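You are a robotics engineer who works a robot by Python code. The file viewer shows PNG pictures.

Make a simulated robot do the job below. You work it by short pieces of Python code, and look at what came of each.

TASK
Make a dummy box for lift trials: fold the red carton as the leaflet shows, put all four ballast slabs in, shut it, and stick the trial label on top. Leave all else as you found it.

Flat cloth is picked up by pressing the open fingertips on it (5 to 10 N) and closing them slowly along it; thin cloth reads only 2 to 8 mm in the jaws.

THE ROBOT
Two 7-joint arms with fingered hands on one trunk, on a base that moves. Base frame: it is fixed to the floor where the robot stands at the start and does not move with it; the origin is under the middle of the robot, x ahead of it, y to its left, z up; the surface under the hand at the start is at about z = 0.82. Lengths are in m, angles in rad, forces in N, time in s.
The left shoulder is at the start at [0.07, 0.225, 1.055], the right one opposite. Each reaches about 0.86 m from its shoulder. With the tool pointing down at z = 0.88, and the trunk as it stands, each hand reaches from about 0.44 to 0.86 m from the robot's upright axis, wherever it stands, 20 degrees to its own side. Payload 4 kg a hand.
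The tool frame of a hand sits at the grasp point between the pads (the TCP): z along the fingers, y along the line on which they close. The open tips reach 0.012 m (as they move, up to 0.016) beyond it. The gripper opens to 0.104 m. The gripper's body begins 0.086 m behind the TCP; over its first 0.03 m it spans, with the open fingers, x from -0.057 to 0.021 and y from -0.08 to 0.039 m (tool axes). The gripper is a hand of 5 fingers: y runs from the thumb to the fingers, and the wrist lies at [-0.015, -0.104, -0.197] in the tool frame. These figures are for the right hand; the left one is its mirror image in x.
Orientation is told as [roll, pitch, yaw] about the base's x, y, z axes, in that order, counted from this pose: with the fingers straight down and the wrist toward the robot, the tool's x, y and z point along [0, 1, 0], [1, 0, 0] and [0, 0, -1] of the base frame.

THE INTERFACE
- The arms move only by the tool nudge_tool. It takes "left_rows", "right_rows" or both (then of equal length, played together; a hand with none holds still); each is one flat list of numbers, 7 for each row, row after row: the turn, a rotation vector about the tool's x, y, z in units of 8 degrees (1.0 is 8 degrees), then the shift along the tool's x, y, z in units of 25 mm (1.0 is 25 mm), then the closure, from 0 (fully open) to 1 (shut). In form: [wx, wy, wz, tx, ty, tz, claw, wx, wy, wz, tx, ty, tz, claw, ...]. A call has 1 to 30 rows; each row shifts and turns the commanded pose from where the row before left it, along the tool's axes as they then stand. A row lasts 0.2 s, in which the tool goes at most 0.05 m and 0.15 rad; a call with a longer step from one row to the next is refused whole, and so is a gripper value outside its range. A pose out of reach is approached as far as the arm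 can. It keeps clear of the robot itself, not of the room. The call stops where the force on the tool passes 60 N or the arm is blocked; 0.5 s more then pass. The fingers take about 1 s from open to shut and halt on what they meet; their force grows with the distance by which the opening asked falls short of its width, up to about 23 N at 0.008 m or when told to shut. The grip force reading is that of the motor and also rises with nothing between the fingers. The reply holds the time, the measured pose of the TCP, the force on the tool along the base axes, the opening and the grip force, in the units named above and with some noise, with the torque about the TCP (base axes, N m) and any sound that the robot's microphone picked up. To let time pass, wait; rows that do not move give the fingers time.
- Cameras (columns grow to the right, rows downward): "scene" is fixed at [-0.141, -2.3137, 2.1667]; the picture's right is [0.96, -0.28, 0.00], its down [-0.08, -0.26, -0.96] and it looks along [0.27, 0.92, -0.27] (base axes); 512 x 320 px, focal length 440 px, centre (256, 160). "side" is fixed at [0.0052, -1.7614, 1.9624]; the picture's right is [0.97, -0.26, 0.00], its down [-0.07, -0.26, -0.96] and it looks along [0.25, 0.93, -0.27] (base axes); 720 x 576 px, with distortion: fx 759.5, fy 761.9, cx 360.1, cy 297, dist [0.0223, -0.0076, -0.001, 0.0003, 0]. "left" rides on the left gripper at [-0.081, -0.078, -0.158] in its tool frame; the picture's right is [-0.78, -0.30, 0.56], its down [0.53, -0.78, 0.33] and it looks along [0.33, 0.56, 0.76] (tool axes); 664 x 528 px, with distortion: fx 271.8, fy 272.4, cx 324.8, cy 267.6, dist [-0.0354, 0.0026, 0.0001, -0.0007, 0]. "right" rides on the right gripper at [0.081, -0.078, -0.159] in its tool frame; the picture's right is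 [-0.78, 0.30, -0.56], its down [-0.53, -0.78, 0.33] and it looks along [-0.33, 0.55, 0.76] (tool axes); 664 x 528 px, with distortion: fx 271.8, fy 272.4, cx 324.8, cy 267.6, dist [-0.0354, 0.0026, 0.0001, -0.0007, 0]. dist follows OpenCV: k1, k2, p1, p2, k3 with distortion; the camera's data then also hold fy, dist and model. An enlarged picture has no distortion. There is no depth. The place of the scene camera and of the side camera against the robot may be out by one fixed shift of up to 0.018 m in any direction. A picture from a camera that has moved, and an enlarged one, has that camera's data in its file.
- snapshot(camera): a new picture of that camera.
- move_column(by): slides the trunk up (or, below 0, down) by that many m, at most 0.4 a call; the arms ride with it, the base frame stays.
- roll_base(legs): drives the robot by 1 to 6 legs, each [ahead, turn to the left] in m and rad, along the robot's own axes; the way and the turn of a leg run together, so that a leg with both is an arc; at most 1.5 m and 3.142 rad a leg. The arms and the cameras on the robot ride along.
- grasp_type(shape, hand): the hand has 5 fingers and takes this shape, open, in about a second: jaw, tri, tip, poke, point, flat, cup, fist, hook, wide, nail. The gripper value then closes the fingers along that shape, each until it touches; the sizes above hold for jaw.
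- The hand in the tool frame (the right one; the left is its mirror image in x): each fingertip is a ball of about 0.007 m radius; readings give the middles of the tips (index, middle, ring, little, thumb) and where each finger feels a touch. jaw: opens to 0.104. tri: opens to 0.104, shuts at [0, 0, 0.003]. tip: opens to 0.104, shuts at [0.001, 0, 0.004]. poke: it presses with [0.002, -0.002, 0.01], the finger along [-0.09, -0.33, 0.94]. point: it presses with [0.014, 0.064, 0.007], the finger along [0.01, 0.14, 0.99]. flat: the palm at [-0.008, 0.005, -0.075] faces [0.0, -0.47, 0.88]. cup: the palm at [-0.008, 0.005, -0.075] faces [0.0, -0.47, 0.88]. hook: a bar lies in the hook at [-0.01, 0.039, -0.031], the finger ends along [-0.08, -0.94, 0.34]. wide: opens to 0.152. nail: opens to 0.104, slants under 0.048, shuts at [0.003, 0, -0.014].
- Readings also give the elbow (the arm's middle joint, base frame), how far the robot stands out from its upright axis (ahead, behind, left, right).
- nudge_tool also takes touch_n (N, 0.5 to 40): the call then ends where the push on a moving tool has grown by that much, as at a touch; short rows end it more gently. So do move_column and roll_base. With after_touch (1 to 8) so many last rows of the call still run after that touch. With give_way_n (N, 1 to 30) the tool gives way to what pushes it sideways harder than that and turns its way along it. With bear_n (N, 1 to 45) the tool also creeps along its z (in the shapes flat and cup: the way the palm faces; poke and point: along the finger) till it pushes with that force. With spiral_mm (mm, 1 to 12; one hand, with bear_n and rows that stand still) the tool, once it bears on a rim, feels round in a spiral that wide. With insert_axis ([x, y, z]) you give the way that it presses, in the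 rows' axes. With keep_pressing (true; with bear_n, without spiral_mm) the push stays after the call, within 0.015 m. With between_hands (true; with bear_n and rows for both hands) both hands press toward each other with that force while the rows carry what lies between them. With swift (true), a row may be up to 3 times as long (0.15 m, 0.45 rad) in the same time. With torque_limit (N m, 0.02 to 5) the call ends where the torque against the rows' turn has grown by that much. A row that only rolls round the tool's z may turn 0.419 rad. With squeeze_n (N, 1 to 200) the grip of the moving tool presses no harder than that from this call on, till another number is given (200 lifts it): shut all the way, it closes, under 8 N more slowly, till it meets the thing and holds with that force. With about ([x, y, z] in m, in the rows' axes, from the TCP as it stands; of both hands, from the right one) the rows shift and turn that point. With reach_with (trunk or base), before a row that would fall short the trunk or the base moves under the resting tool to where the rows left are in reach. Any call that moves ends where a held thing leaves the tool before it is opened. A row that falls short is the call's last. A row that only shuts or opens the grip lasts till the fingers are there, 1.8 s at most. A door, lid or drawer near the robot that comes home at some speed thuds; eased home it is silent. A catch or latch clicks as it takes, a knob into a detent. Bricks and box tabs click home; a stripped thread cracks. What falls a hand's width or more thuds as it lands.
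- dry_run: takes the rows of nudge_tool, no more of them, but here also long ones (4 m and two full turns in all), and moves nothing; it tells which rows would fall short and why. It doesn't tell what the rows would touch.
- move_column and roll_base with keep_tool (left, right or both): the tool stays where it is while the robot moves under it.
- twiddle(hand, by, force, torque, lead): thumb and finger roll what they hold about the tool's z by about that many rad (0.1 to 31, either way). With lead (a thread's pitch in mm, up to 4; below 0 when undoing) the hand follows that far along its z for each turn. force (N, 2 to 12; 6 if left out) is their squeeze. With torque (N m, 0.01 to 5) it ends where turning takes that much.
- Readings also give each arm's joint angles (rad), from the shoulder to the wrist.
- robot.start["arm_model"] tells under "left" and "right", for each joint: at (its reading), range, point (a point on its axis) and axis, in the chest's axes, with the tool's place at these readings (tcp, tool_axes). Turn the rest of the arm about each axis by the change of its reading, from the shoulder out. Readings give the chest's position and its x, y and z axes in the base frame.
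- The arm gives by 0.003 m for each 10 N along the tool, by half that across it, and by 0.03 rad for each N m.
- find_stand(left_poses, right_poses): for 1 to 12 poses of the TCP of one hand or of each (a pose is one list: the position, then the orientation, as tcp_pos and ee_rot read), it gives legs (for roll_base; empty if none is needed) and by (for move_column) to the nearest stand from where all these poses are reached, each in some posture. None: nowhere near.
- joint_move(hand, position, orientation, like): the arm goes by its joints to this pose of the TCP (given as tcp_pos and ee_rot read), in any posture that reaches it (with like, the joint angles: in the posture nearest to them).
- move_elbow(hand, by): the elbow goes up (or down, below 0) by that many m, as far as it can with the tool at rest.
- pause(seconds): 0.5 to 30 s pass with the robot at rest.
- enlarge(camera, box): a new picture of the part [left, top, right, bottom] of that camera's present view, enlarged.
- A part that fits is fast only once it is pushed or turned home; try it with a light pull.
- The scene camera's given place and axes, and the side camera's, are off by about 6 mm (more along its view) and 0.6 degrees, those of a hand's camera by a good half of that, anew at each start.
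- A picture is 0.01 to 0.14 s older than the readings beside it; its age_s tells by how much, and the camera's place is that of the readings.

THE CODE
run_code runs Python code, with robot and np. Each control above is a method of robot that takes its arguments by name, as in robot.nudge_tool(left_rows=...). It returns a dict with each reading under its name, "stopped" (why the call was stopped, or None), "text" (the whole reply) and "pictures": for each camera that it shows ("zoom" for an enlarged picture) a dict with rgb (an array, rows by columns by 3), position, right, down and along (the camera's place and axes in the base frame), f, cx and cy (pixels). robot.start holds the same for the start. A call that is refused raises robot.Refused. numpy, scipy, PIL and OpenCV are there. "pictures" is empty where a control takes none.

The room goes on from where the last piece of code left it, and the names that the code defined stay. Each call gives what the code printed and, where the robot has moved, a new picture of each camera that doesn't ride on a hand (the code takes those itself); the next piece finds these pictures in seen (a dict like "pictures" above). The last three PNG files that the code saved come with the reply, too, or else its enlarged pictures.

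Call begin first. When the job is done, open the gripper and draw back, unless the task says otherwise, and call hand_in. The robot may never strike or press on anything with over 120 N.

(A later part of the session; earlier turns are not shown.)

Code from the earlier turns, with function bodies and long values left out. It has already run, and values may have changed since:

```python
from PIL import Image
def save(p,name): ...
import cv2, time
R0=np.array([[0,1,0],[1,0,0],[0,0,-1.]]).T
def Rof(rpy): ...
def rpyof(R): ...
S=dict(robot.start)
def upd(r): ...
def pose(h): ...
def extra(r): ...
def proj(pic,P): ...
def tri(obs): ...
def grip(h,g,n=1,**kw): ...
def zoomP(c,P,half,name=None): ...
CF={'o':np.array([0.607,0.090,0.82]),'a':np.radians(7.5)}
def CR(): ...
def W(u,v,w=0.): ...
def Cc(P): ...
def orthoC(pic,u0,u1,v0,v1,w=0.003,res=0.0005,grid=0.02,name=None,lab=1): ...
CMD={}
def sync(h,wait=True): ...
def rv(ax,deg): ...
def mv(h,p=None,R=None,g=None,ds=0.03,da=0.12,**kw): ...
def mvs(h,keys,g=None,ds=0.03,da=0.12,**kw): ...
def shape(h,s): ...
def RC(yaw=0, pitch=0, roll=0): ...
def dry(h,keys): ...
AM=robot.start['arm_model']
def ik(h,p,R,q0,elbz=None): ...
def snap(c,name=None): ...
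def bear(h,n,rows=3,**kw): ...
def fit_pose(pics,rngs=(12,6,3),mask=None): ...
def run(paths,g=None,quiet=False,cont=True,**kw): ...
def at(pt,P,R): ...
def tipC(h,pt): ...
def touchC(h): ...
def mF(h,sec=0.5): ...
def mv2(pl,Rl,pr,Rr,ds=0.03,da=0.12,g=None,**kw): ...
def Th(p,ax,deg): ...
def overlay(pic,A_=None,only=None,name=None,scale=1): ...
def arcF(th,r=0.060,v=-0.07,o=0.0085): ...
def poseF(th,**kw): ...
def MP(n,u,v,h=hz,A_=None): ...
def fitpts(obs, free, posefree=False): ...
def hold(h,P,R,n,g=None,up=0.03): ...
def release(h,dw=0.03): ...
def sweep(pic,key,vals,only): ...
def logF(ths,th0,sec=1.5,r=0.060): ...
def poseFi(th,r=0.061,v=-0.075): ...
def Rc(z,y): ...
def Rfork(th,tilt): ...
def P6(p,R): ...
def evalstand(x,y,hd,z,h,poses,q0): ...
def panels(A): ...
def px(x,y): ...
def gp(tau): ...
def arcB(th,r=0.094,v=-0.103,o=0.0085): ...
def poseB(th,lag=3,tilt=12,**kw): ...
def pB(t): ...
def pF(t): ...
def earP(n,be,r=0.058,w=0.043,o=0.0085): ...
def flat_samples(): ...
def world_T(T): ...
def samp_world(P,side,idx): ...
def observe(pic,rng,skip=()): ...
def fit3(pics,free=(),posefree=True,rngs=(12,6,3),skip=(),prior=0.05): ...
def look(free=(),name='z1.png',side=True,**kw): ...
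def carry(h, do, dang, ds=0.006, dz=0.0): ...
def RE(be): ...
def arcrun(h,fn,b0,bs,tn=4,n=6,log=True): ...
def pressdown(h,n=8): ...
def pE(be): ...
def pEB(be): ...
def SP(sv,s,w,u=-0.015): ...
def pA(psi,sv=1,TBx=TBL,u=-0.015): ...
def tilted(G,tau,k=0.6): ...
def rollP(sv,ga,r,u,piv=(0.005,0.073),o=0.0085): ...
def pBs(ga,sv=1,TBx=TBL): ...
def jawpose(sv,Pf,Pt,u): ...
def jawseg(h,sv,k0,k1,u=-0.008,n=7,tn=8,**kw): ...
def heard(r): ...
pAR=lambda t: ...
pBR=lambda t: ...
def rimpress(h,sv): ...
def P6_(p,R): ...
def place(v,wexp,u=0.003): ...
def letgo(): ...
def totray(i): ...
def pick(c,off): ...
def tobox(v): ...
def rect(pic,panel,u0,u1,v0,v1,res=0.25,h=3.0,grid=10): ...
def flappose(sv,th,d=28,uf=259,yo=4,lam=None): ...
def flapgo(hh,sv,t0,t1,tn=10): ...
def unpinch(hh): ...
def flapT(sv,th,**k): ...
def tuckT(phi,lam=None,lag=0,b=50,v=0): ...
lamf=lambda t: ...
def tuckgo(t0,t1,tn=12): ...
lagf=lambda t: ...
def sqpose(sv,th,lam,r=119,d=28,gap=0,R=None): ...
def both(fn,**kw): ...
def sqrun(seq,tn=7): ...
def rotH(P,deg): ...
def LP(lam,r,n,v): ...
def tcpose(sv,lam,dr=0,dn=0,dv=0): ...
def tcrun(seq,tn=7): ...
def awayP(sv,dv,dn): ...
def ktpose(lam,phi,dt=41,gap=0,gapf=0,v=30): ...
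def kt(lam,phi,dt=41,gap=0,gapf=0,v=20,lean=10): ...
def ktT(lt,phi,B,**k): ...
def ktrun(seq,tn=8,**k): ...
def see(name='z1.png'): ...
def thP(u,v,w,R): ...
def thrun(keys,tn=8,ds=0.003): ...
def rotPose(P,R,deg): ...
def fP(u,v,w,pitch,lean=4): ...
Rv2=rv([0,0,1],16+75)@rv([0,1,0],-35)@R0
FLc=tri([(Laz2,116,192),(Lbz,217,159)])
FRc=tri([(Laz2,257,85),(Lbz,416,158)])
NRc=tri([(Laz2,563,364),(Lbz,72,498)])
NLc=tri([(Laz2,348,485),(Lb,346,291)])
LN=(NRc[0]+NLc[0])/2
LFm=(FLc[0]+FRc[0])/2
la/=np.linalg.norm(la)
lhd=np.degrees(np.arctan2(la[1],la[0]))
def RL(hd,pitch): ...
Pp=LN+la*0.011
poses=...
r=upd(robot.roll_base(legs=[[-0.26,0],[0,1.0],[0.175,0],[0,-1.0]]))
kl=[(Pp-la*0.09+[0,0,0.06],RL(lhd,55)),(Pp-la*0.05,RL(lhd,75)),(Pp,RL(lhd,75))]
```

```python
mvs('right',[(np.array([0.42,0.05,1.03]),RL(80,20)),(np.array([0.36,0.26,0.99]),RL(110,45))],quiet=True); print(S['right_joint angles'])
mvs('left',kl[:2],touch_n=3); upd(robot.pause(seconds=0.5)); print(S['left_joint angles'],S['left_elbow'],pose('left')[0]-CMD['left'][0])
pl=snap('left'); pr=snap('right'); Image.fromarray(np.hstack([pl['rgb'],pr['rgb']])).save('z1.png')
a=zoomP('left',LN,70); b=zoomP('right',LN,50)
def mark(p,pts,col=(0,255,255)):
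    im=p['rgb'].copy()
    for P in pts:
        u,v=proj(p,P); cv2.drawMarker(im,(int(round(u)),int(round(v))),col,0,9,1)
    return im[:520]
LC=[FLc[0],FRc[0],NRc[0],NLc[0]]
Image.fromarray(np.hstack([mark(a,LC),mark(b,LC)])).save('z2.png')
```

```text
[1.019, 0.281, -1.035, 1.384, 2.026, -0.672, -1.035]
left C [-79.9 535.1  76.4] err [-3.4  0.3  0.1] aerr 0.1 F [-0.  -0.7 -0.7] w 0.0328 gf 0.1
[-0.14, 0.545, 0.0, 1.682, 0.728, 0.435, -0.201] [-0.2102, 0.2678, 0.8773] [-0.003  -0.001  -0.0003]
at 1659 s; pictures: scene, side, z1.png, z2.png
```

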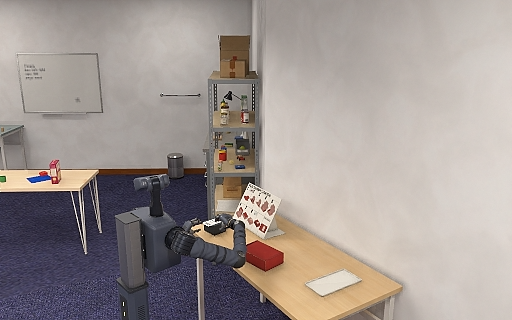

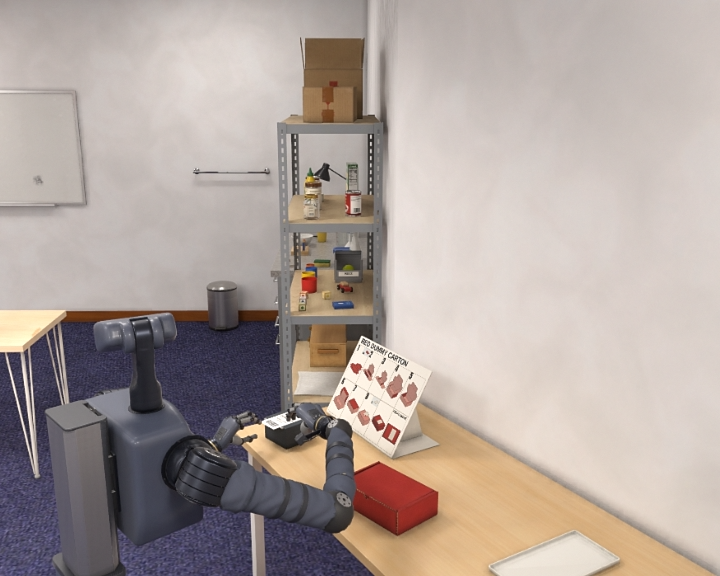

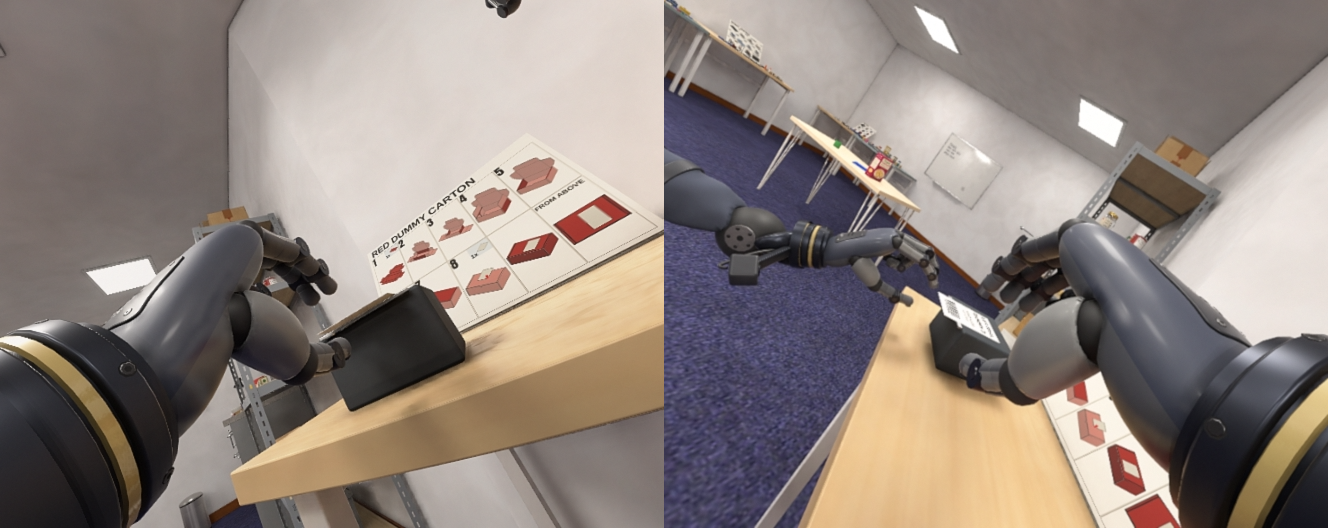

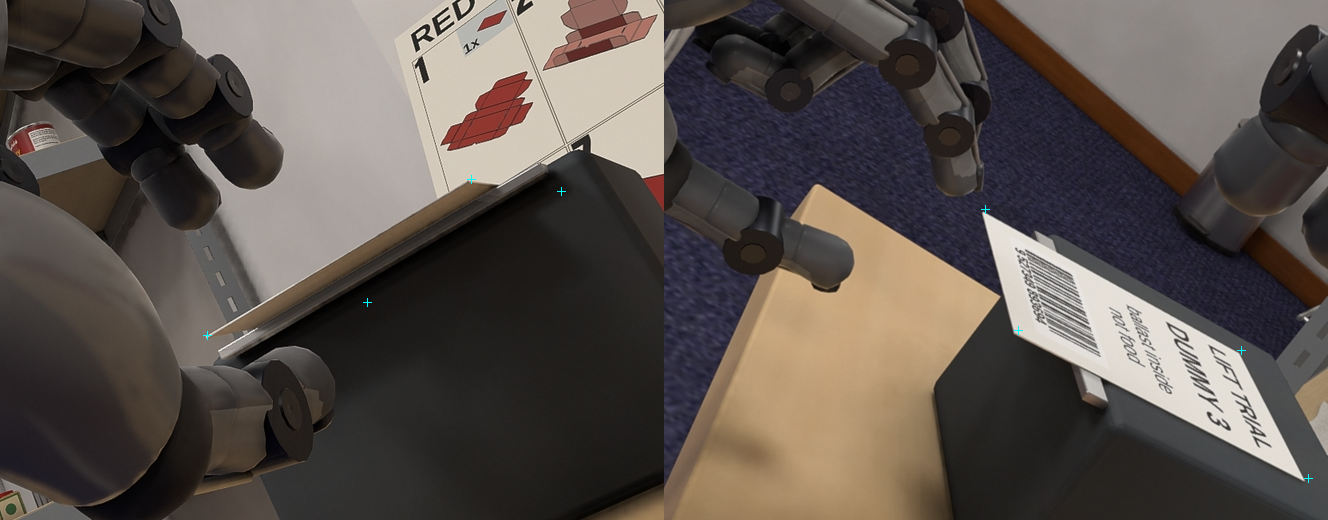

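```python
PT=np.array([0,-0.0015,0.003]); Rp=RL(lhd,82)
mv('left',at(PT,Pp-la*0.03,Rp),Rp,ds=0.01,touch_n=3,quiet=True)
mv('left',at(PT,Pp,Rp),Rp,ds=0.004,touch_n=2,g=0.8); upd(robot.pause(seconds=0.5))
def lrep():
    p,R=pose('left'); ft=np.array(S['left_fingertips']); lb=np.cross([0,0,1],la)
    for n,i in (('idx',0),('mid',1),('thumb',4)):
        d=p+R@ft[i]-LN; print(n,np.round(np.array([d@la,d@lb,d[2]])*1000,1),end='  ')
    print('F',S['left_mean force'])
lrep()
a=zoomP('left',LN,70); b=zoomP('right',LN,40); Image.fromarray(np.hstack([mark(a,LC),mark(b,LC)])).save('z2.png')
```

```text
left C [-29.  535.1  77.3] err [ 0.2 -0.1 -0.9] aerr 0.2 F [ 0.8  0.4 -0.1] w 0.018 gf 0.2
idx [14.8 -9.1 17.5]  mid [13.9  9.2 17.6]  thumb [  9.1  -0.4 -17.2]  F [0.34, -0.01, 0.14]
at 1663 s; pictures: scene, side, z2.png
```

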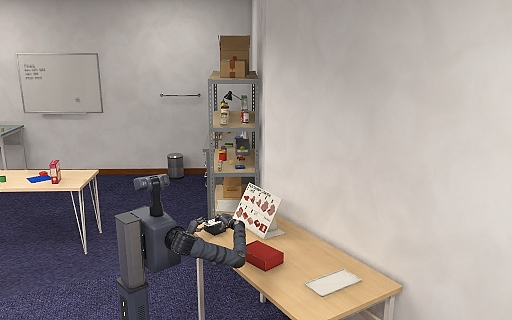

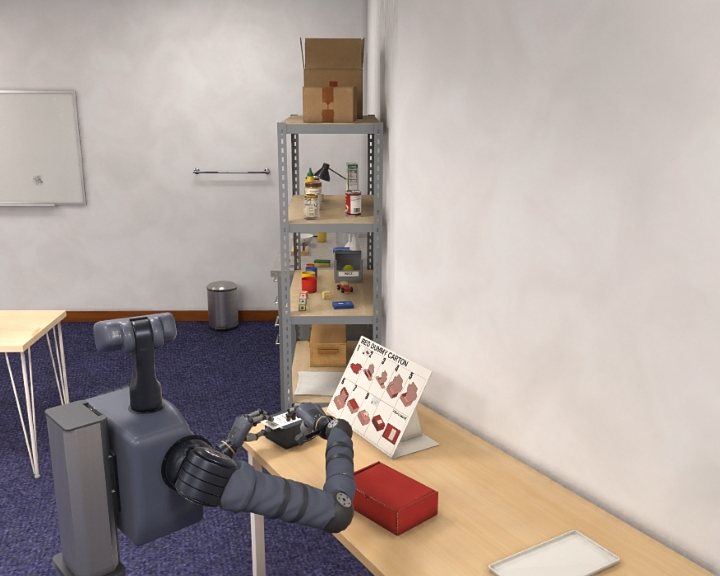

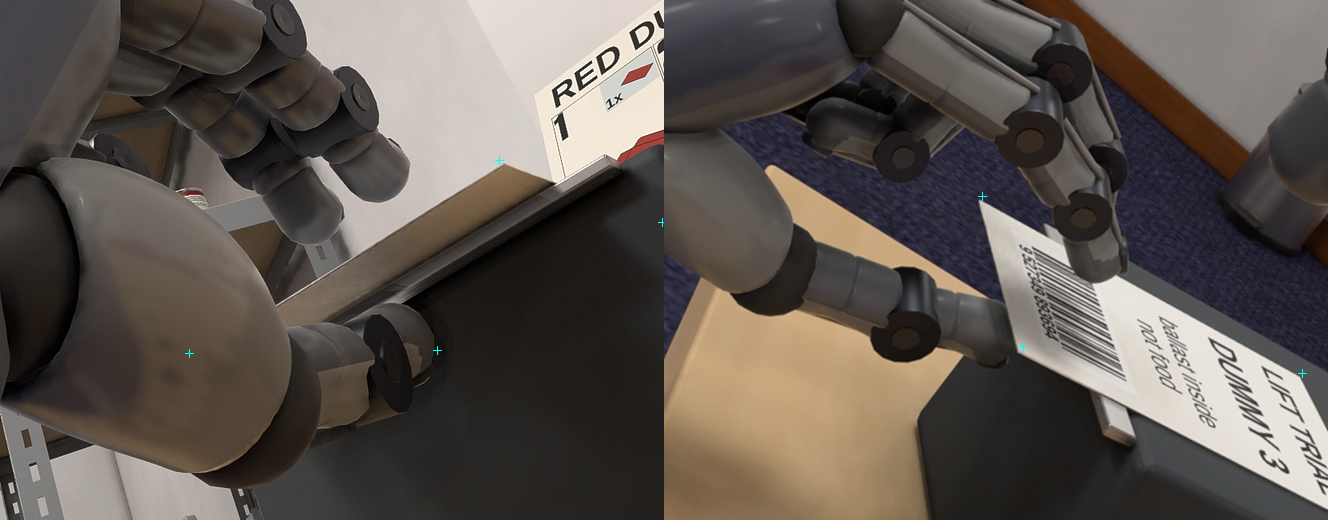

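```python
r=run({'left':[CMD['left']]*6},g={'left':[0.84,0.88,0.92,0.95,1,1]},squeeze_n=10); upd(robot.pause(seconds=0.5)); lrep(); print(S['left_touch'],S['left_grip_force'])
a=zoomP('left',LN,70); b=zoomP('right',LN+la*0.04,55); im1=np.hstack([mark(a,LC),mark(b,LC)])
r=mv('left',CMD['left'][0]+[0,0,0.012],ds=0.002,touch_n=4,cont=False); upd(robot.pause(seconds=0.5)); lrep()
a=zoomP('left',LN,70); b=zoomP('right',LN+la*0.04,55); Image.fromarray(np.vstack([im1,np.hstack([mark(a,LC),mark(b,LC)])])).save('z2.png')
```

```text
left C [-29.2 534.9  77.4] err [ 0.  -0.3 -0.8] aerr 0.2 F [0.6 0.6 0.5] w 0.0047 gf 9.6
    left_mean force: [-0.03, -0.03, -0.14] | left_touch: [[-0.0091, 0.0021, 0.0042], [0.0088, 0.0019, 0.0025], -, -, [-0.0008, 0.002, 0.0007]] | right_mean force: [0.13, -0.07, -0.19]
idx [11.8 -9.3  6.9]  mid [12.7  7.9  7.1]  thumb [ 7.9  0.2 -4.5]  F [0.01, 0.29, 0.16]
[[-0.0082, 0.001, 0.0044], [0.0093, 0.0025, 0.0037], None, None, [-0.0008, 0.0017, 0.001]] 9.7
left C [-28.8 534.5  90.6] err [ 0.5 -0.7  0.4] aerr 0.1 F [-0.1  0.5  0.1] w 0.0042 gf 9.9
    left_touch: [[-0.0073, 0.0007, 0.0027], [0.0089, 0.0017, 0.0031], -, -, [-0.0005, 0.0016, 0.0008]]
idx [12.3 -9.7 20.2]  mid [13.1  7.5 20.4]  thumb [ 8.3 -0.2  8.8]  F [-0.19, 0.0, -0.08]
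at 1668 s; pictures: scene, side, z2.png
```

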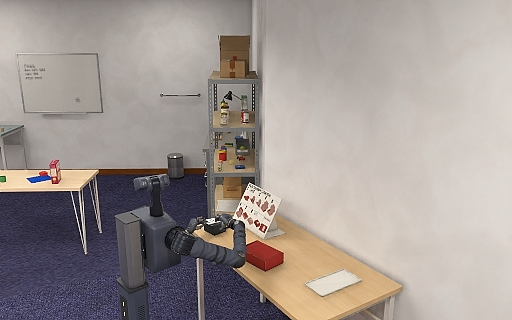

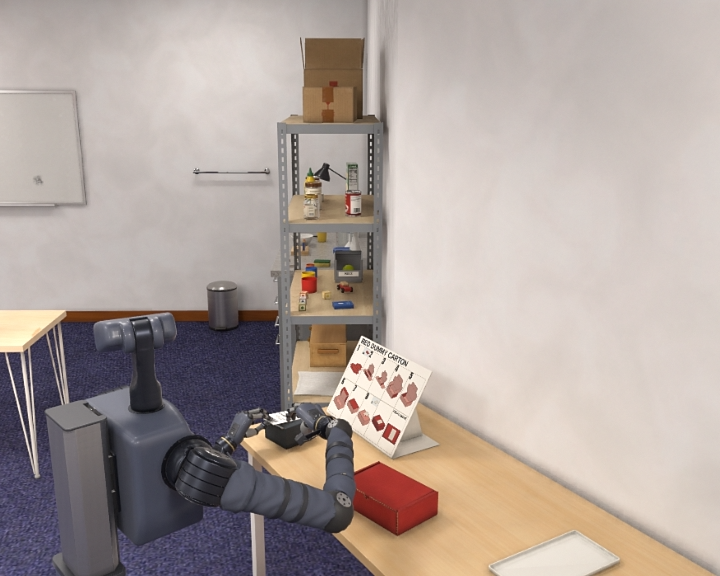

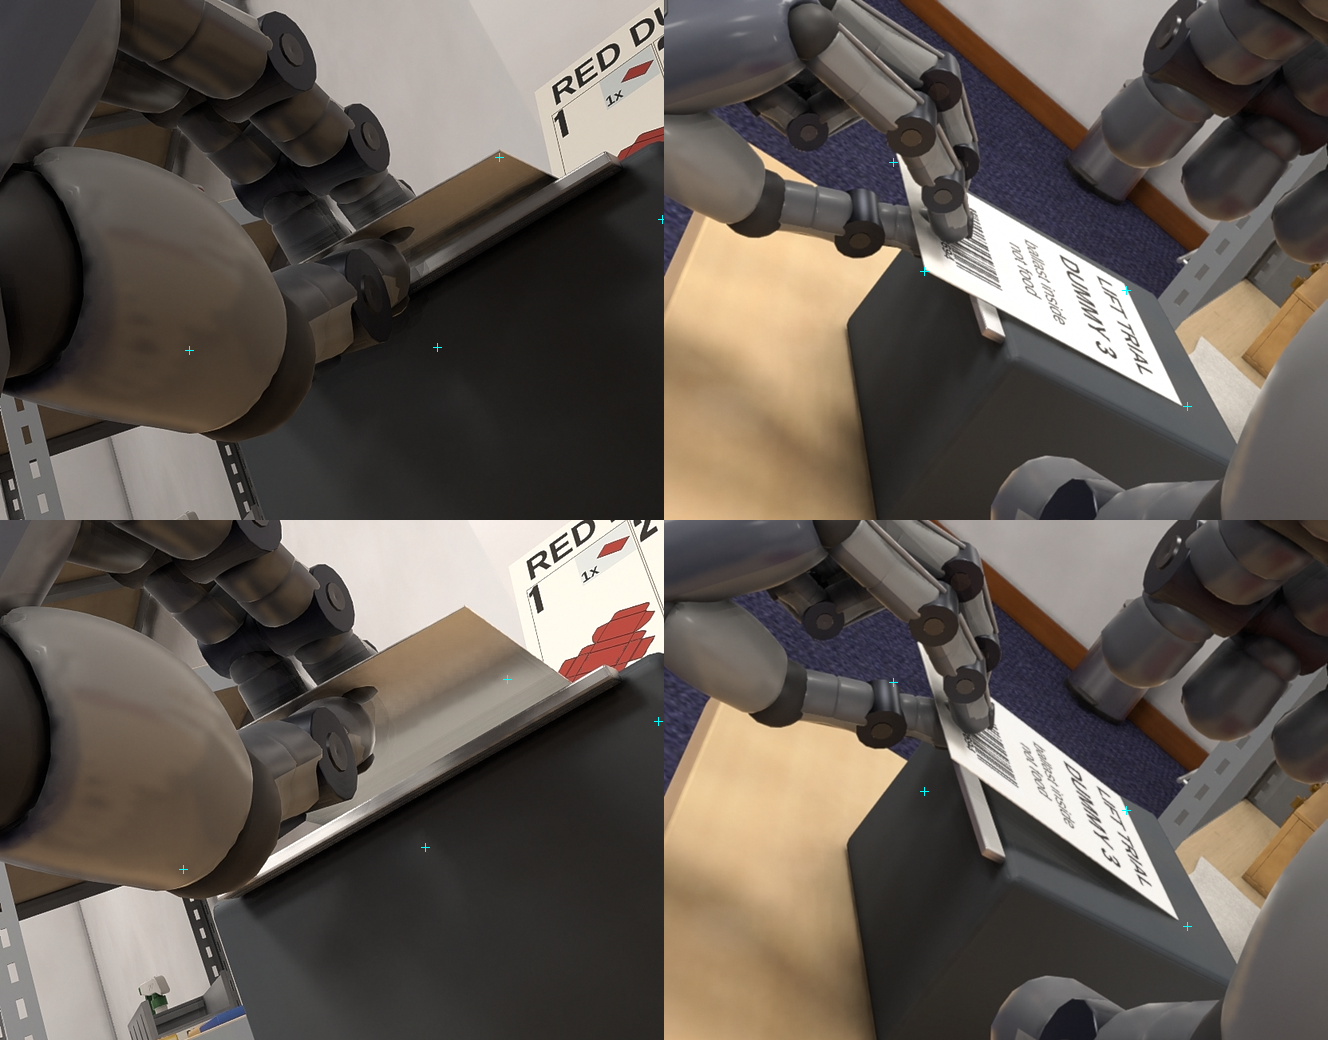

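```python
r=mv('left',CMD['left'][0]+[0,0,0.03]-la*0.005,ds=0.004,touch_n=4,cont=False); upd(robot.pause(seconds=0.5)); lrep()
b1=zoomP('right',LN+la*0.04+[0,0,0.02],65)
r=mv('left',CMD['left'][0]+[0,0,0.055]-la*0.01,ds=0.008,touch_n=4,cont=False); upd(robot.pause(seconds=1)); lrep()
b2=zoomP('right',LN+la*0.03+[0,0,0.07],65); pl=snap('left')
Image.fromarray(np.hstack([b1['rgb'][:520],b2['rgb'][:520]])).save('z2.png'); save(pl,'l.png')
```

```text
left C [-34.  536.2 120.6] err [0.3 1.  0.4] aerr 0.1 F [0.4 0.  0.2] w 0.0042 gf 9.8
    left_touch: [[-0.0079, 0.0009, 0.0026], [0.0086, 0.002, 0.0018], -, -, [-0.0006, 0.0006, 0.0018]]
idx [ 7.2 -8.  50.1]  mid [ 8.1  9.2 50.3]  thumb [ 3.2  1.5 38.7]  F [0.06, -0.03, -0.21]
left C [-45.8 534.4 175. ] err [-1.6 -0.7 -0.2] aerr 0.2 F [ 0.2  0.4 -0.7] w 0.0042 gf 9.7
    left_touch: [[-0.008, 0.0005, 0.0031], [0.0086, 0.002, 0.002], -, -, [-0.0008, 0.0014, 0.0018]]
idx [ -3.1  -9.7 105.3]  mid [ -4.6   8.4 105.8]  thumb [-7.1 -0.3 94.2]  F [-0.26, -0.1, -0.11]
at 1675 s; pictures: scene, side, z2.png, l.png
```

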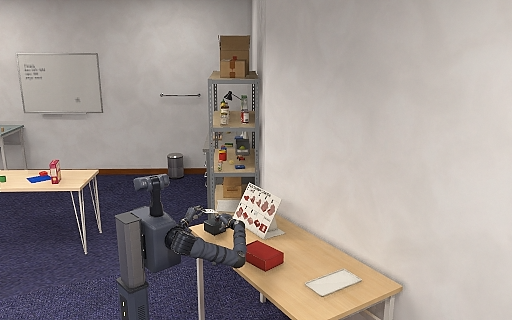

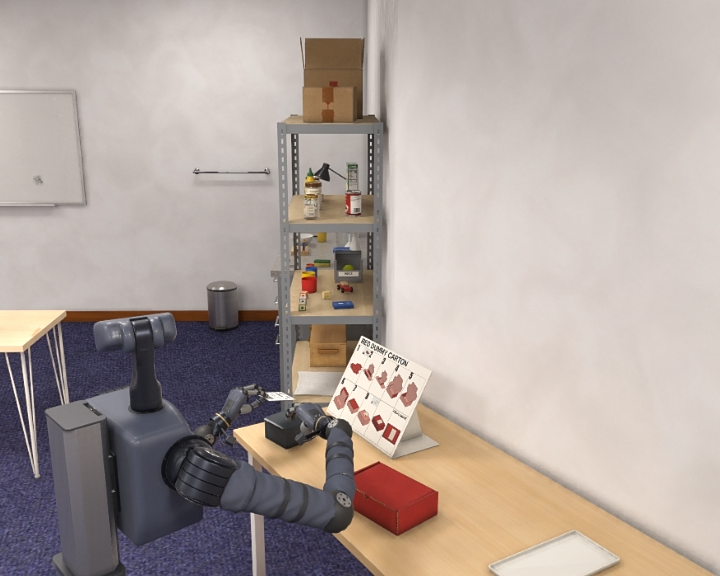

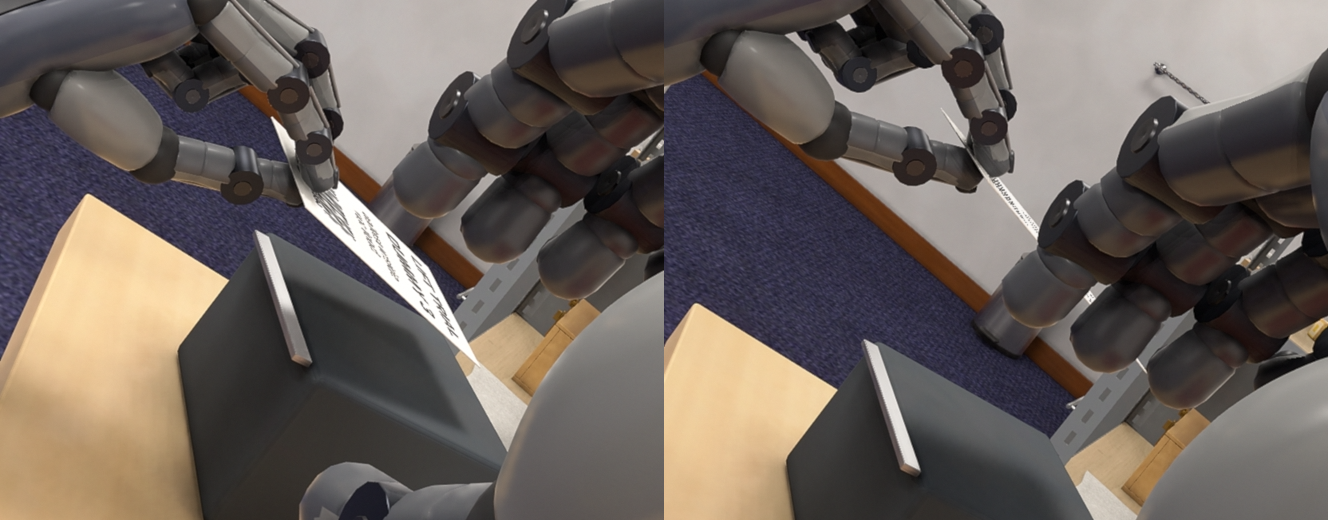

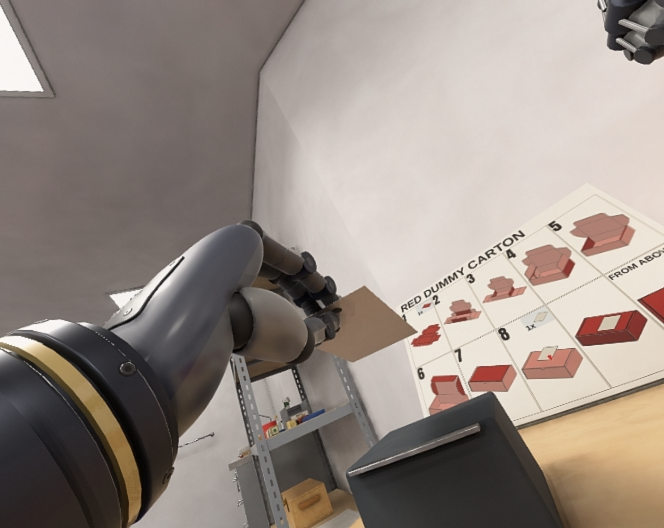

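```python
mvs('right',[(np.array([0.42,0.05,1.05]),RL(80,20)),(W(-0.08,-0.22,0.22),RC(45))],quiet=True)
print(S['left_joint angles'])
ps=[(W(-0.04,-0.02,0.17),RC(0,68)),(W(-0.037,-0.02,0.12),RC(0,68)),(W(-0.047,-0.02,0.088),RC(0,55)),(W(-0.1,-0.02,0.09),RC(0,55))]
for st in [(-0.089,-0.113,25.6,1.16),(0.03,-0.13,25.6,1.16),(0.02,-0.2,25.6,1.16),(0.02,-0.13,10,1.16),(0.02,-0.13,10,1.22)]:
    print(st)
    old=S['chest position'],S['chest axes']; S['chest position']=[st[0],st[1],st[3]];S['chest axes']=rv([0,0,1],st[2]).T.tolist()
    q=S['left_joint angles']
    for p,R in ps:
        q,e,el=ik('left',p,R,q,elbz=0.97); print('  ',q.round(2),round(e,3),el.round(2))
    q,e,el=ik('right',W(0.045,-0.02,0.07),RC(70,20),S['right_joint angles']); print('  R',q.round(2),round(e,3),el.round(2))
    S['chest position'],S['chest axes']=old
```

```text
[0.01, 0.536, 0.045, 1.747, 0.749, 0.328, -0.234]
(-0.089, -0.113, 25.6, 1.16)
   [ 0.91 -0.22 -1.39  1.19  2.17  1.36 -1.55] 0.0 [0.15 0.15 0.97]
   [ 0.92 -0.24 -1.52  1.05  2.2   1.39 -1.38] 0.0 [0.15 0.14 0.97]
   [ 0.92 -0.22 -1.5   1.14  2.43  1.39 -1.49] 0.0 [0.15 0.15 0.97]
   [ 0.94 -0.19 -1.61  1.32  2.48  1.57 -1.5 ] 0.0 [0.14 0.16 0.97]
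  R [ 1.25  0.4  -1.06  0.51  2.08 -1.2  -1.42] 0.0 [ 0.39 -0.26  1.07]
(0.03, -0.13, 25.6, 1.16)
   [-0.01 -0.4  -0.75  1.73  1.35  0.65 -1.9 ] 0.0 [ 0.07 -0.02  0.86]
   [-0.06 -0.4  -0.68  1.61  1.1   0.62 -1.62] 0.0 [ 0.05 -0.02  0.86]
   [-0.07 -0.4  -0.72  1.68  1.53  0.69 -2.01] 0.0 [ 0.05 -0.03  0.86]
   [-0.25 -0.4  -0.79  1.79  1.4   0.67 -1.99] 0.0 [ 0.   -0.05  0.87]
  R [ 1.1   0.7  -1.18  1.36  1.97 -0.84 -0.96] 0.0 [ 0.49 -0.38  1.05]
(0.02, -0.2, 25.6, 1.16)
   [-0.   -0.4  -0.54  1.8   1.46  0.44 -1.98] 0.0 [ 0.06 -0.08  0.86]
   [-0.04 -0.4  -0.48  1.68  1.09  0.41 -1.59] 0.0 [ 0.05 -0.09  0.86]
   [-0.06 -0.4  -0.52  1.75  1.7   0.5  -2.17] 0.0 [ 0.04 -0.09  0.86]
   [-0.24 -0.4  -0.6   1.88  1.6   0.49 -2.15] 0.0 [-0.   -0.12  0.87]
  R [ 1.16  0.49 -1.19  1.14  1.93 -0.85 -0.96] 0.0 [ 0.49 -0.38  1.05]
(0.02, -0.13, 10, 1.16)
   [-0.09 -0.4  -0.5   1.9   1.28  0.6  -1.92] 0.0 [ 0.06 -0.03  0.86]
   [-0.13 -0.4  -0.43  1.79  1.03  0.58 -1.62] 0.0 [ 0.05 -0.03  0.86]
   [-0.14 -0.4  -0.48  1.85  1.48  0.66 -2.03] 0.0 [ 0.05 -0.04  0.86]
   [-0.3  -0.4  -0.59  1.93  1.35  0.69 -1.97] 0.0 [ 0.   -0.05  0.87]
  R [ 1.2   0.2  -1.19  0.9   1.97 -1.01 -1.15] 0.0 [ 0.44 -0.33  1.05]
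(0.02, -0.13, 10, 1.22)
   [-0.14 -0.4  -0.43  1.77  0.98  0.59 -1.56] 0.0 [ 0.05 -0.04  0.92]
   [-0.15 -0.4  -0.36  1.63  0.76  0.63 -1.29] 0.0 [ 0.05 -0.03  0.92]
   [-0.17 -0.4  -0.4   1.7   1.22  0.61 -1.71] 0.0 [ 0.04 -0.04  0.92]
   [-0.33 -0.4  -0.5   1.78  1.12  0.65 -1.66] 0.0 [-0.   -0.05  0.93]
  R [ 1.12  0.15 -1.17  0.77  1.98 -1.   -1.3 ] 0.0 [ 0.43 -0.32  1.08]
at 1679 s; pictures: scene, side
```

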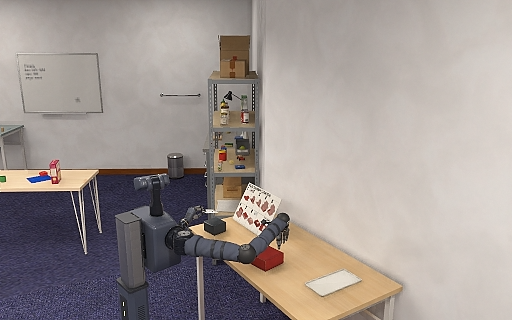

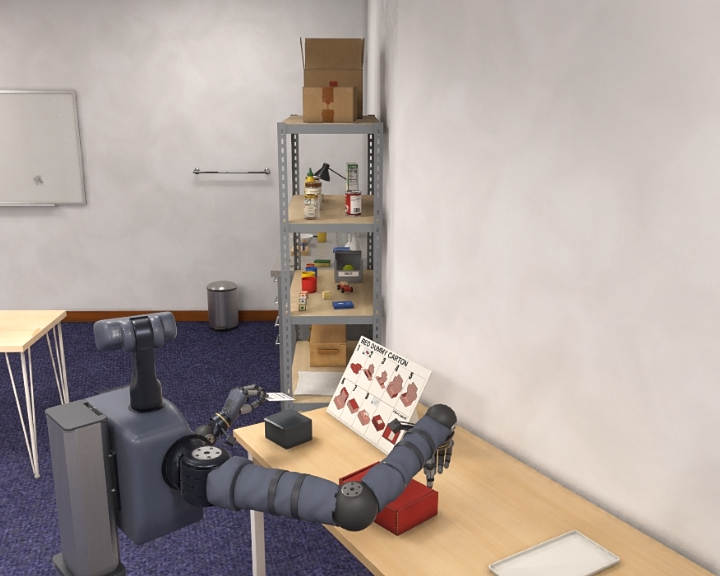

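```python
mv('left',CMD['left'][0]+[0,0,0.03],RL(lhd,72),ds=0.01,da=0.05,cont=False,quiet=True)
r=upd(robot.roll_base(legs=[[0,-0.25],[0.07,0],[0,0.2]])); print(extra(r),S['robot x, y, heading'])
sync('left'); sync('right'); print(pose('left')[0],pose('right')[0])
kk=[(W(-0.06,0.25,0.20),RC(0,68))]+ps
dry('left',kk);
```

```text
left_touch: [[-0.0088, 0.0014, 0.0035], [0.009, 0.0018, 0.0026], -, -, [-0.0016, 0.0014, 0.003]] [-0.0147, -0.1, 0.399]
[0.4021 0.4879 1.0273] [ 0.6724 -0.2176  1.0384]
every row is in reach
left fingertips at the last pose, as now bent (base frame): [[0.511, -0.031, 0.913], [0.504, -0.014, 0.913], [0.439, -0.029, 0.943], [0.43, -0.02, 0.945], [0.5, -0.026, 0.904]]
at 1684 s; pictures: scene, side
```

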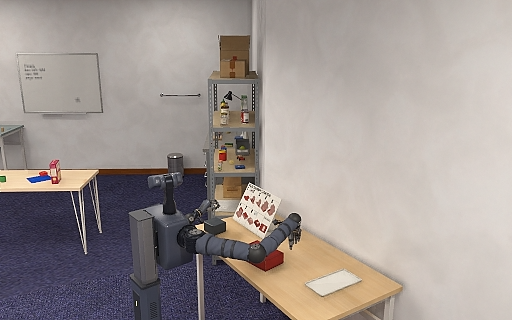

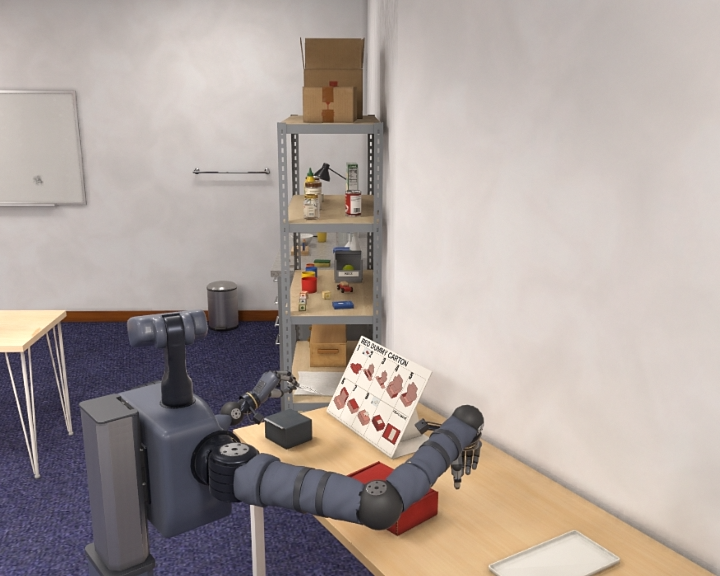

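```python
shape('right','poke')
mv('right',W(0.05,-0.08,0.17),RC(45,10),quiet=True); upd(robot.pause(seconds=0.5))
B1=snap('right','r.png')
mv('right',W(0.06,-0.13,0.13),RC(70,20),quiet=True); upd(robot.pause(seconds=0.5))
B2=snap('right')
B2z=zoomP('right',W(0,0,0.05),150)
Image.fromarray(np.hstack([orthoC(p,-0.1,0.1,-0.14,0.14,w=0.072,res=0.0004,grid=0.02) for p in (B1,B2z)])).save('o.png')
```

```text
at 1690 s; pictures: scene, side, r.png, o.png
```

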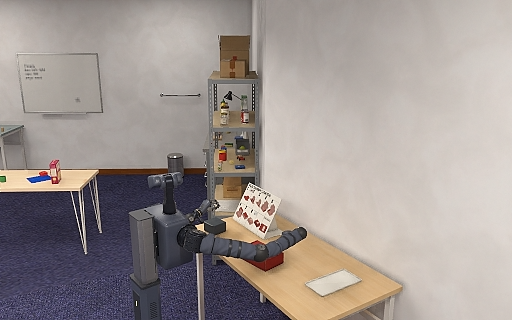

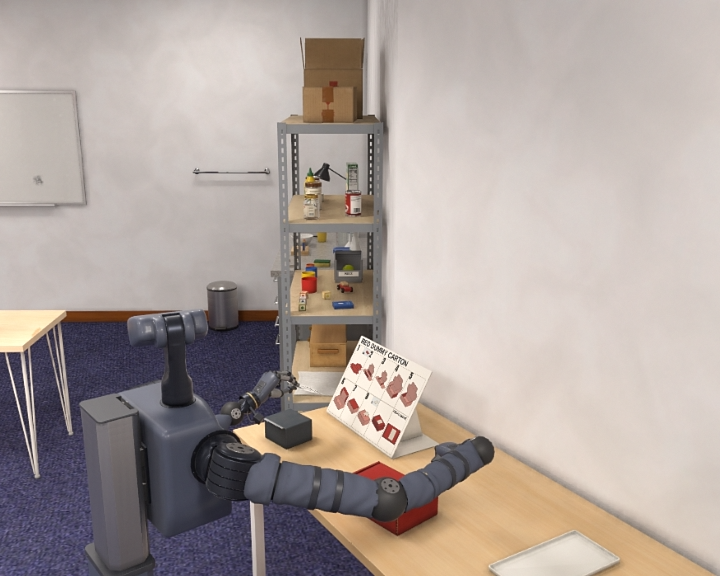

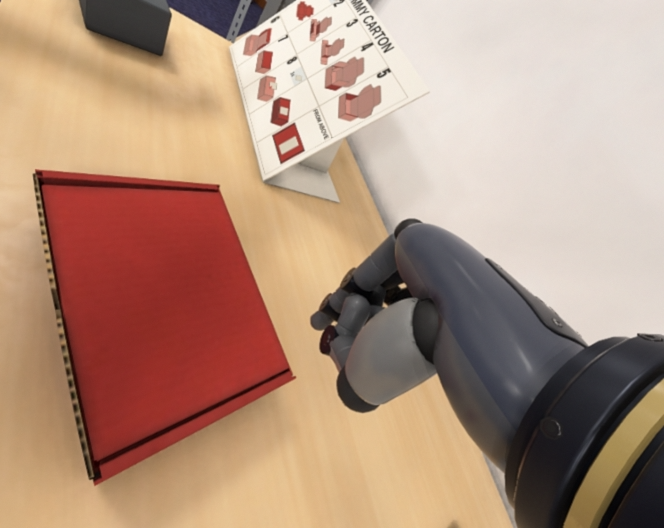

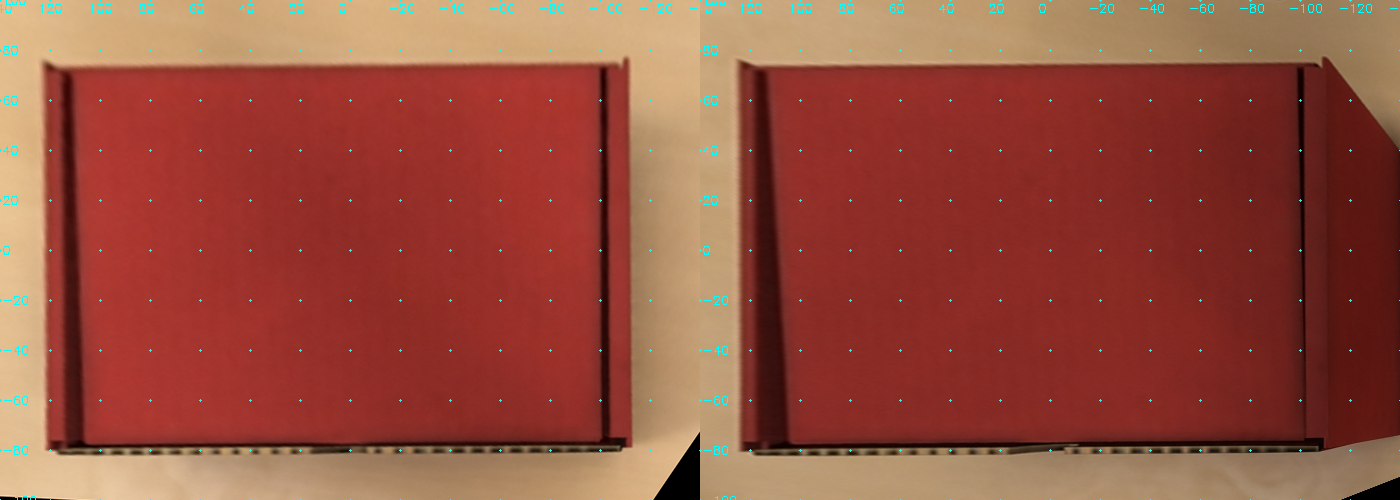

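```python
CF['o']=W(-0.002,0.0055,0); CF['a']+=np.radians(0.35); print(CF)
mv('right',W(0.04,-0.15,0.17),RC(70,20),quiet=True)
Rp=RC(0,68)
mvs('left',[(W(-0.06,0.25,0.20),Rp),(at(PT,W(-0.04,-0.0195,0.17),Rp),Rp)],ds=0.02,da=0.06,cont=False); print(S['left_joint angles'],Cc(np.array(S['left_elbow'])))
mv('left',at(PT,W(-0.038,-0.0195,0.145),Rp),Rp,ds=0.008,cont=False); upd(robot.pause(seconds=1))
pl=snap('left'); pr=snap('right'); Image.fromarray(np.hstack([pl['rgb'],pr['rgb']])).save('z1.png')
a=zoomP('left',W(0.0,-0.02,0.115),90); b=zoomP('right',W(0.0,-0.02,0.115),110); Image.fromarray(np.hstack([a['rgb'][:520],b['rgb'][:520]])).save('z2.png')
```

```text
{'o': array([0.5794, 0.0413, 0.82  ]), 'a': np.float64(0.47215427936260007)}
left C [-42.2 -18.8 171.4] err [ 0.   0.7 -1.1] aerr 0.1 F [ 0.1 -0.3 -0.5] w 0.0 gf 9.4
    left_touch: [[-0.0082, 0.0002, 0.0031], [0.0104, 0.0022, 0.003], -, -, [-0.0013, 0.0, 0.0028]]
[0.585, -0.126, -1.204, 1.574, -1.25, -1.333, 1.314] [-0.3293  0.2934  0.0698]
left C [-41.4 -19.4 146.2] err [-1.1  0.1 -1.3] aerr 0.3 F [-1.4  0.3  1. ] w 0.0 gf 10.3
    left_touch: [[-0.0091, 0.0006, 0.0035], [0.0086, 0.0015, 0.0027], -, -, [-0.0013, 0.001, 0.0022]]
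at 1701 s; pictures: scene, side, z1.png, z2.png
```

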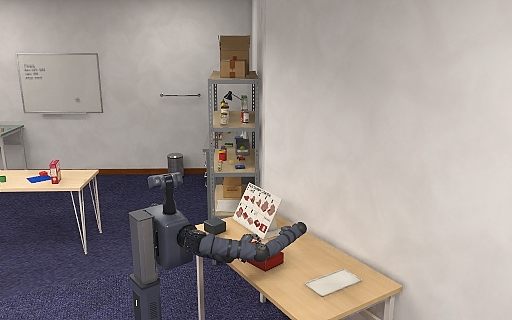

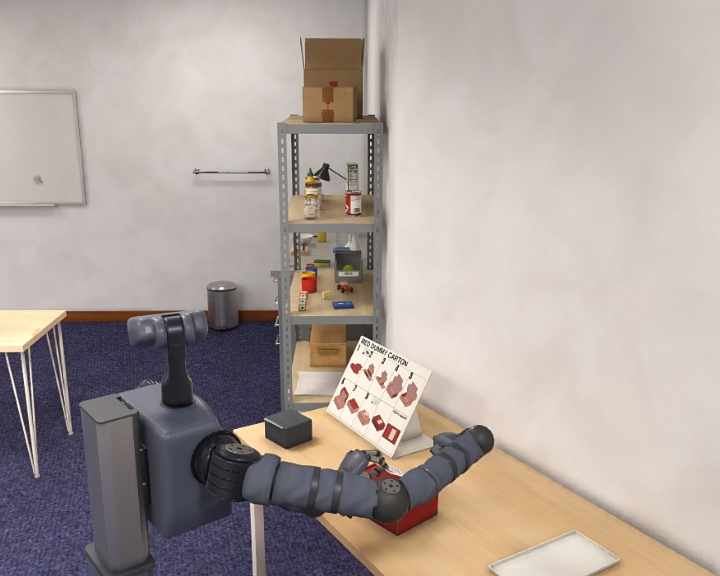

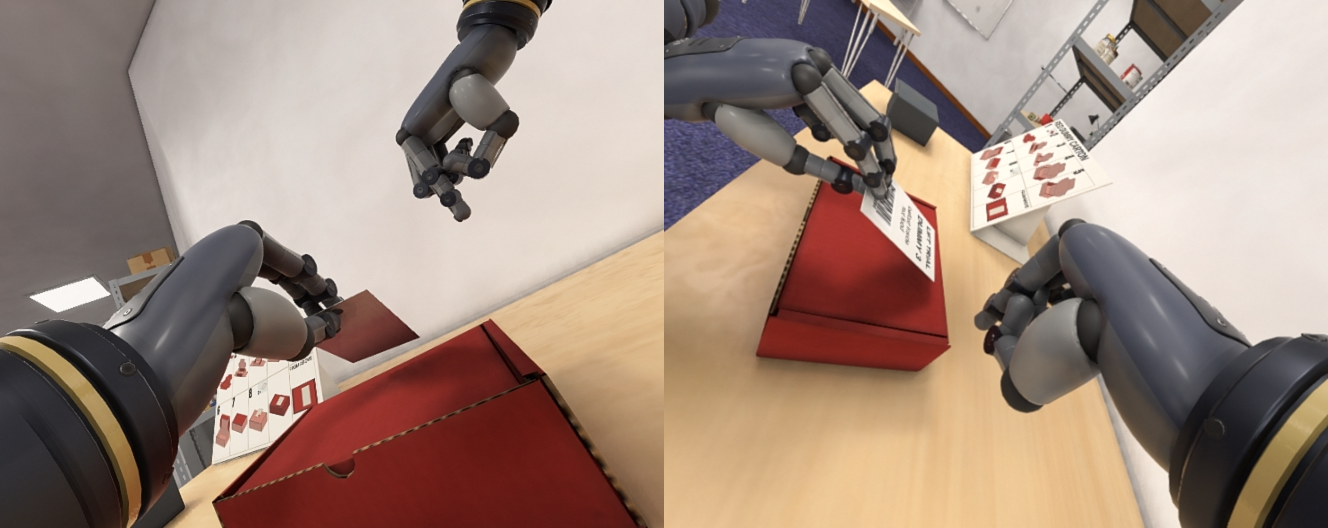

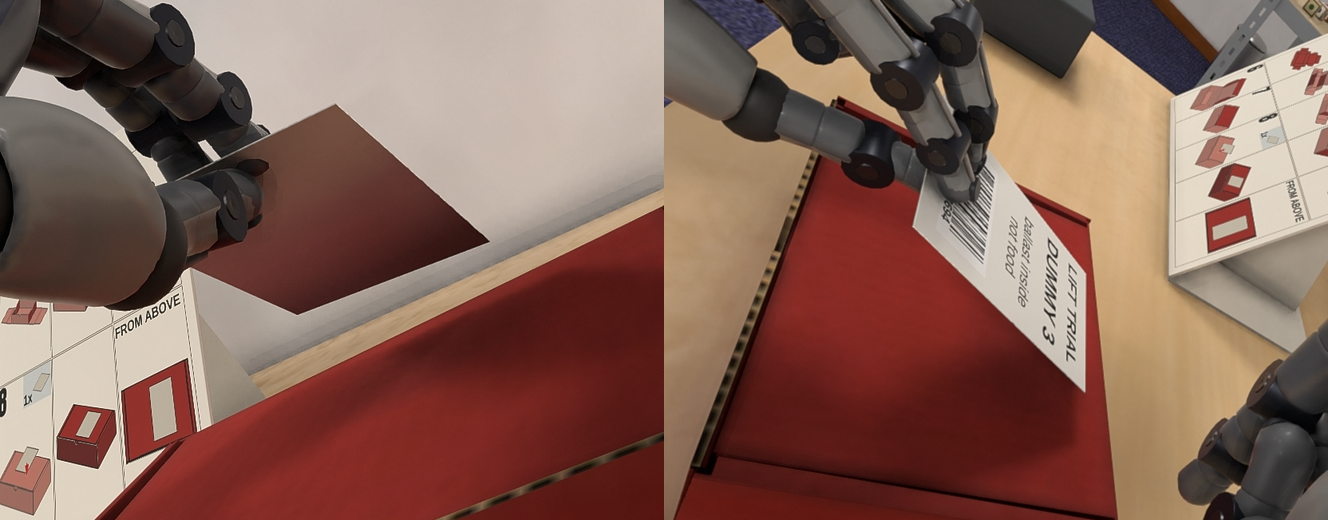

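```python
cs={}
for n,qa,qb in (('FR',(490,241),(421,392)),('FL',(299,315),(422,273)),('NR',(334,104),(248,226))):
    P,e=tri([(a,*qa),(b,*qb)]); cs[n]=P; print(n,(Cc(P)*1000).round(1),np.round(e,4))
print(np.linalg.norm(cs['FR']-cs['FL']),np.linalg.norm(cs['FR']-cs['NR']))
p,R=pose('left'); print('tool',{k:((v-p)@R*1000).round(1) for k,v in cs.items()}); print(rpyof(CR().T@R) if False else (CR().T@R).round(3))
print('check old pick', [(( q-at(PT,Pp,RL(lhd,82)))@RL(lhd,82)*1000).round(1) for q in LC])
```

```text
FR [ 52.2 -53.8  91.1] [0.0004 0.0004]
FL [53.3 21.9 98.4] [0.0002 0.0002]
NR [-46.7 -58.2 148.3] [0.0008 0.0008]
0.0760486912291861 0.11436945598155142
tool {'FR': array([-34.1, -15.6, 107.8]), 'FL': array([ 41.6,  -8.6, 105.8]), 'NR': array([-38.8,  -0. ,  -5.4])}
[[ 0.003  0.378  0.926]
 [ 1.    -0.002 -0.003]
 [ 0.     0.926 -0.378]]
check old pick [array([ 38.2,  12.9, 105.3]), array([-38.2,  13.1, 105.1]), array([-37.9,  -3. ,  -7.7]), array([37.9, -3.1, -8.1])]
at 1701 s; pictures: none, as the robot has not moved
```

```python
def labframe(cs):
    e1=cs['FR']-cs['NR']; e1/=np.linalg.norm(e1); e2=cs['FL']-cs['FR']; e2-=e1*(e1@e2); e2/=np.linalg.norm(e2)
    return (cs['FR']+cs['FL'])/2, np.array([e1,e2,np.cross(e1,e2)]).T
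p,R=pose('left'); Fm,RLab=labframe(cs)
FmT=(Fm-p)@R; RLT=R.T@RLab   # label far-edge middle and axes in the tool frame
TU,TV=0.0573,-0.019
def labpose(t,u,v,w):
    Rl=CR()@rv([0,1,0],t); Rh=Rl@RLT.T; return at(FmT,W(u,v,w),Rh),Rh
P,Rh=labpose(28,TU,TV,0.0775); print((CR().T@Rh).round(2),Cc(P))
mv('left',*labpose(28,TU,TV,0.090),ds=0.004,da=0.03,cont=False,quiet=True)
mv('left',*labpose(28,TU,TV,0.0785),ds=0.003,cont=False); upd(robot.pause(seconds=1))
a=zoomP('left',W(0.01,-0.02,0.095),90); b=zoomP('right',W(0.01,-0.02,0.095),110)
TG=[W(TU,TV+0.038,0.0713),W(TU,TV-0.038,0.0713),W(TU-0.114,TV-0.038,0.0685),W(TU-0.114,TV+0.038,0.0685)]
Image.fromarray(np.hstack([mark(a,TG),mark(b,TG)])).save('z2.png')
```

```text
[[-0.01  0.34  0.94]
 [ 1.    0.09 -0.03]
 [-0.1   0.93 -0.34]] [-0.0388 -0.0186  0.1256]
left C [-39.7 -18.1 126.8] err [-0.9  0.5  0.2] aerr 0.1 F [-0.3 -0.1  0.1] w 0.0 gf 10.3
    left_touch: [[-0.0066, 0.0012, 0.0029], [0.0093, 0.0012, 0.0033], -, -, [-0.0014, 0.0006, 0.0033]]
at 1704 s; pictures: scene, side, z2.png
```

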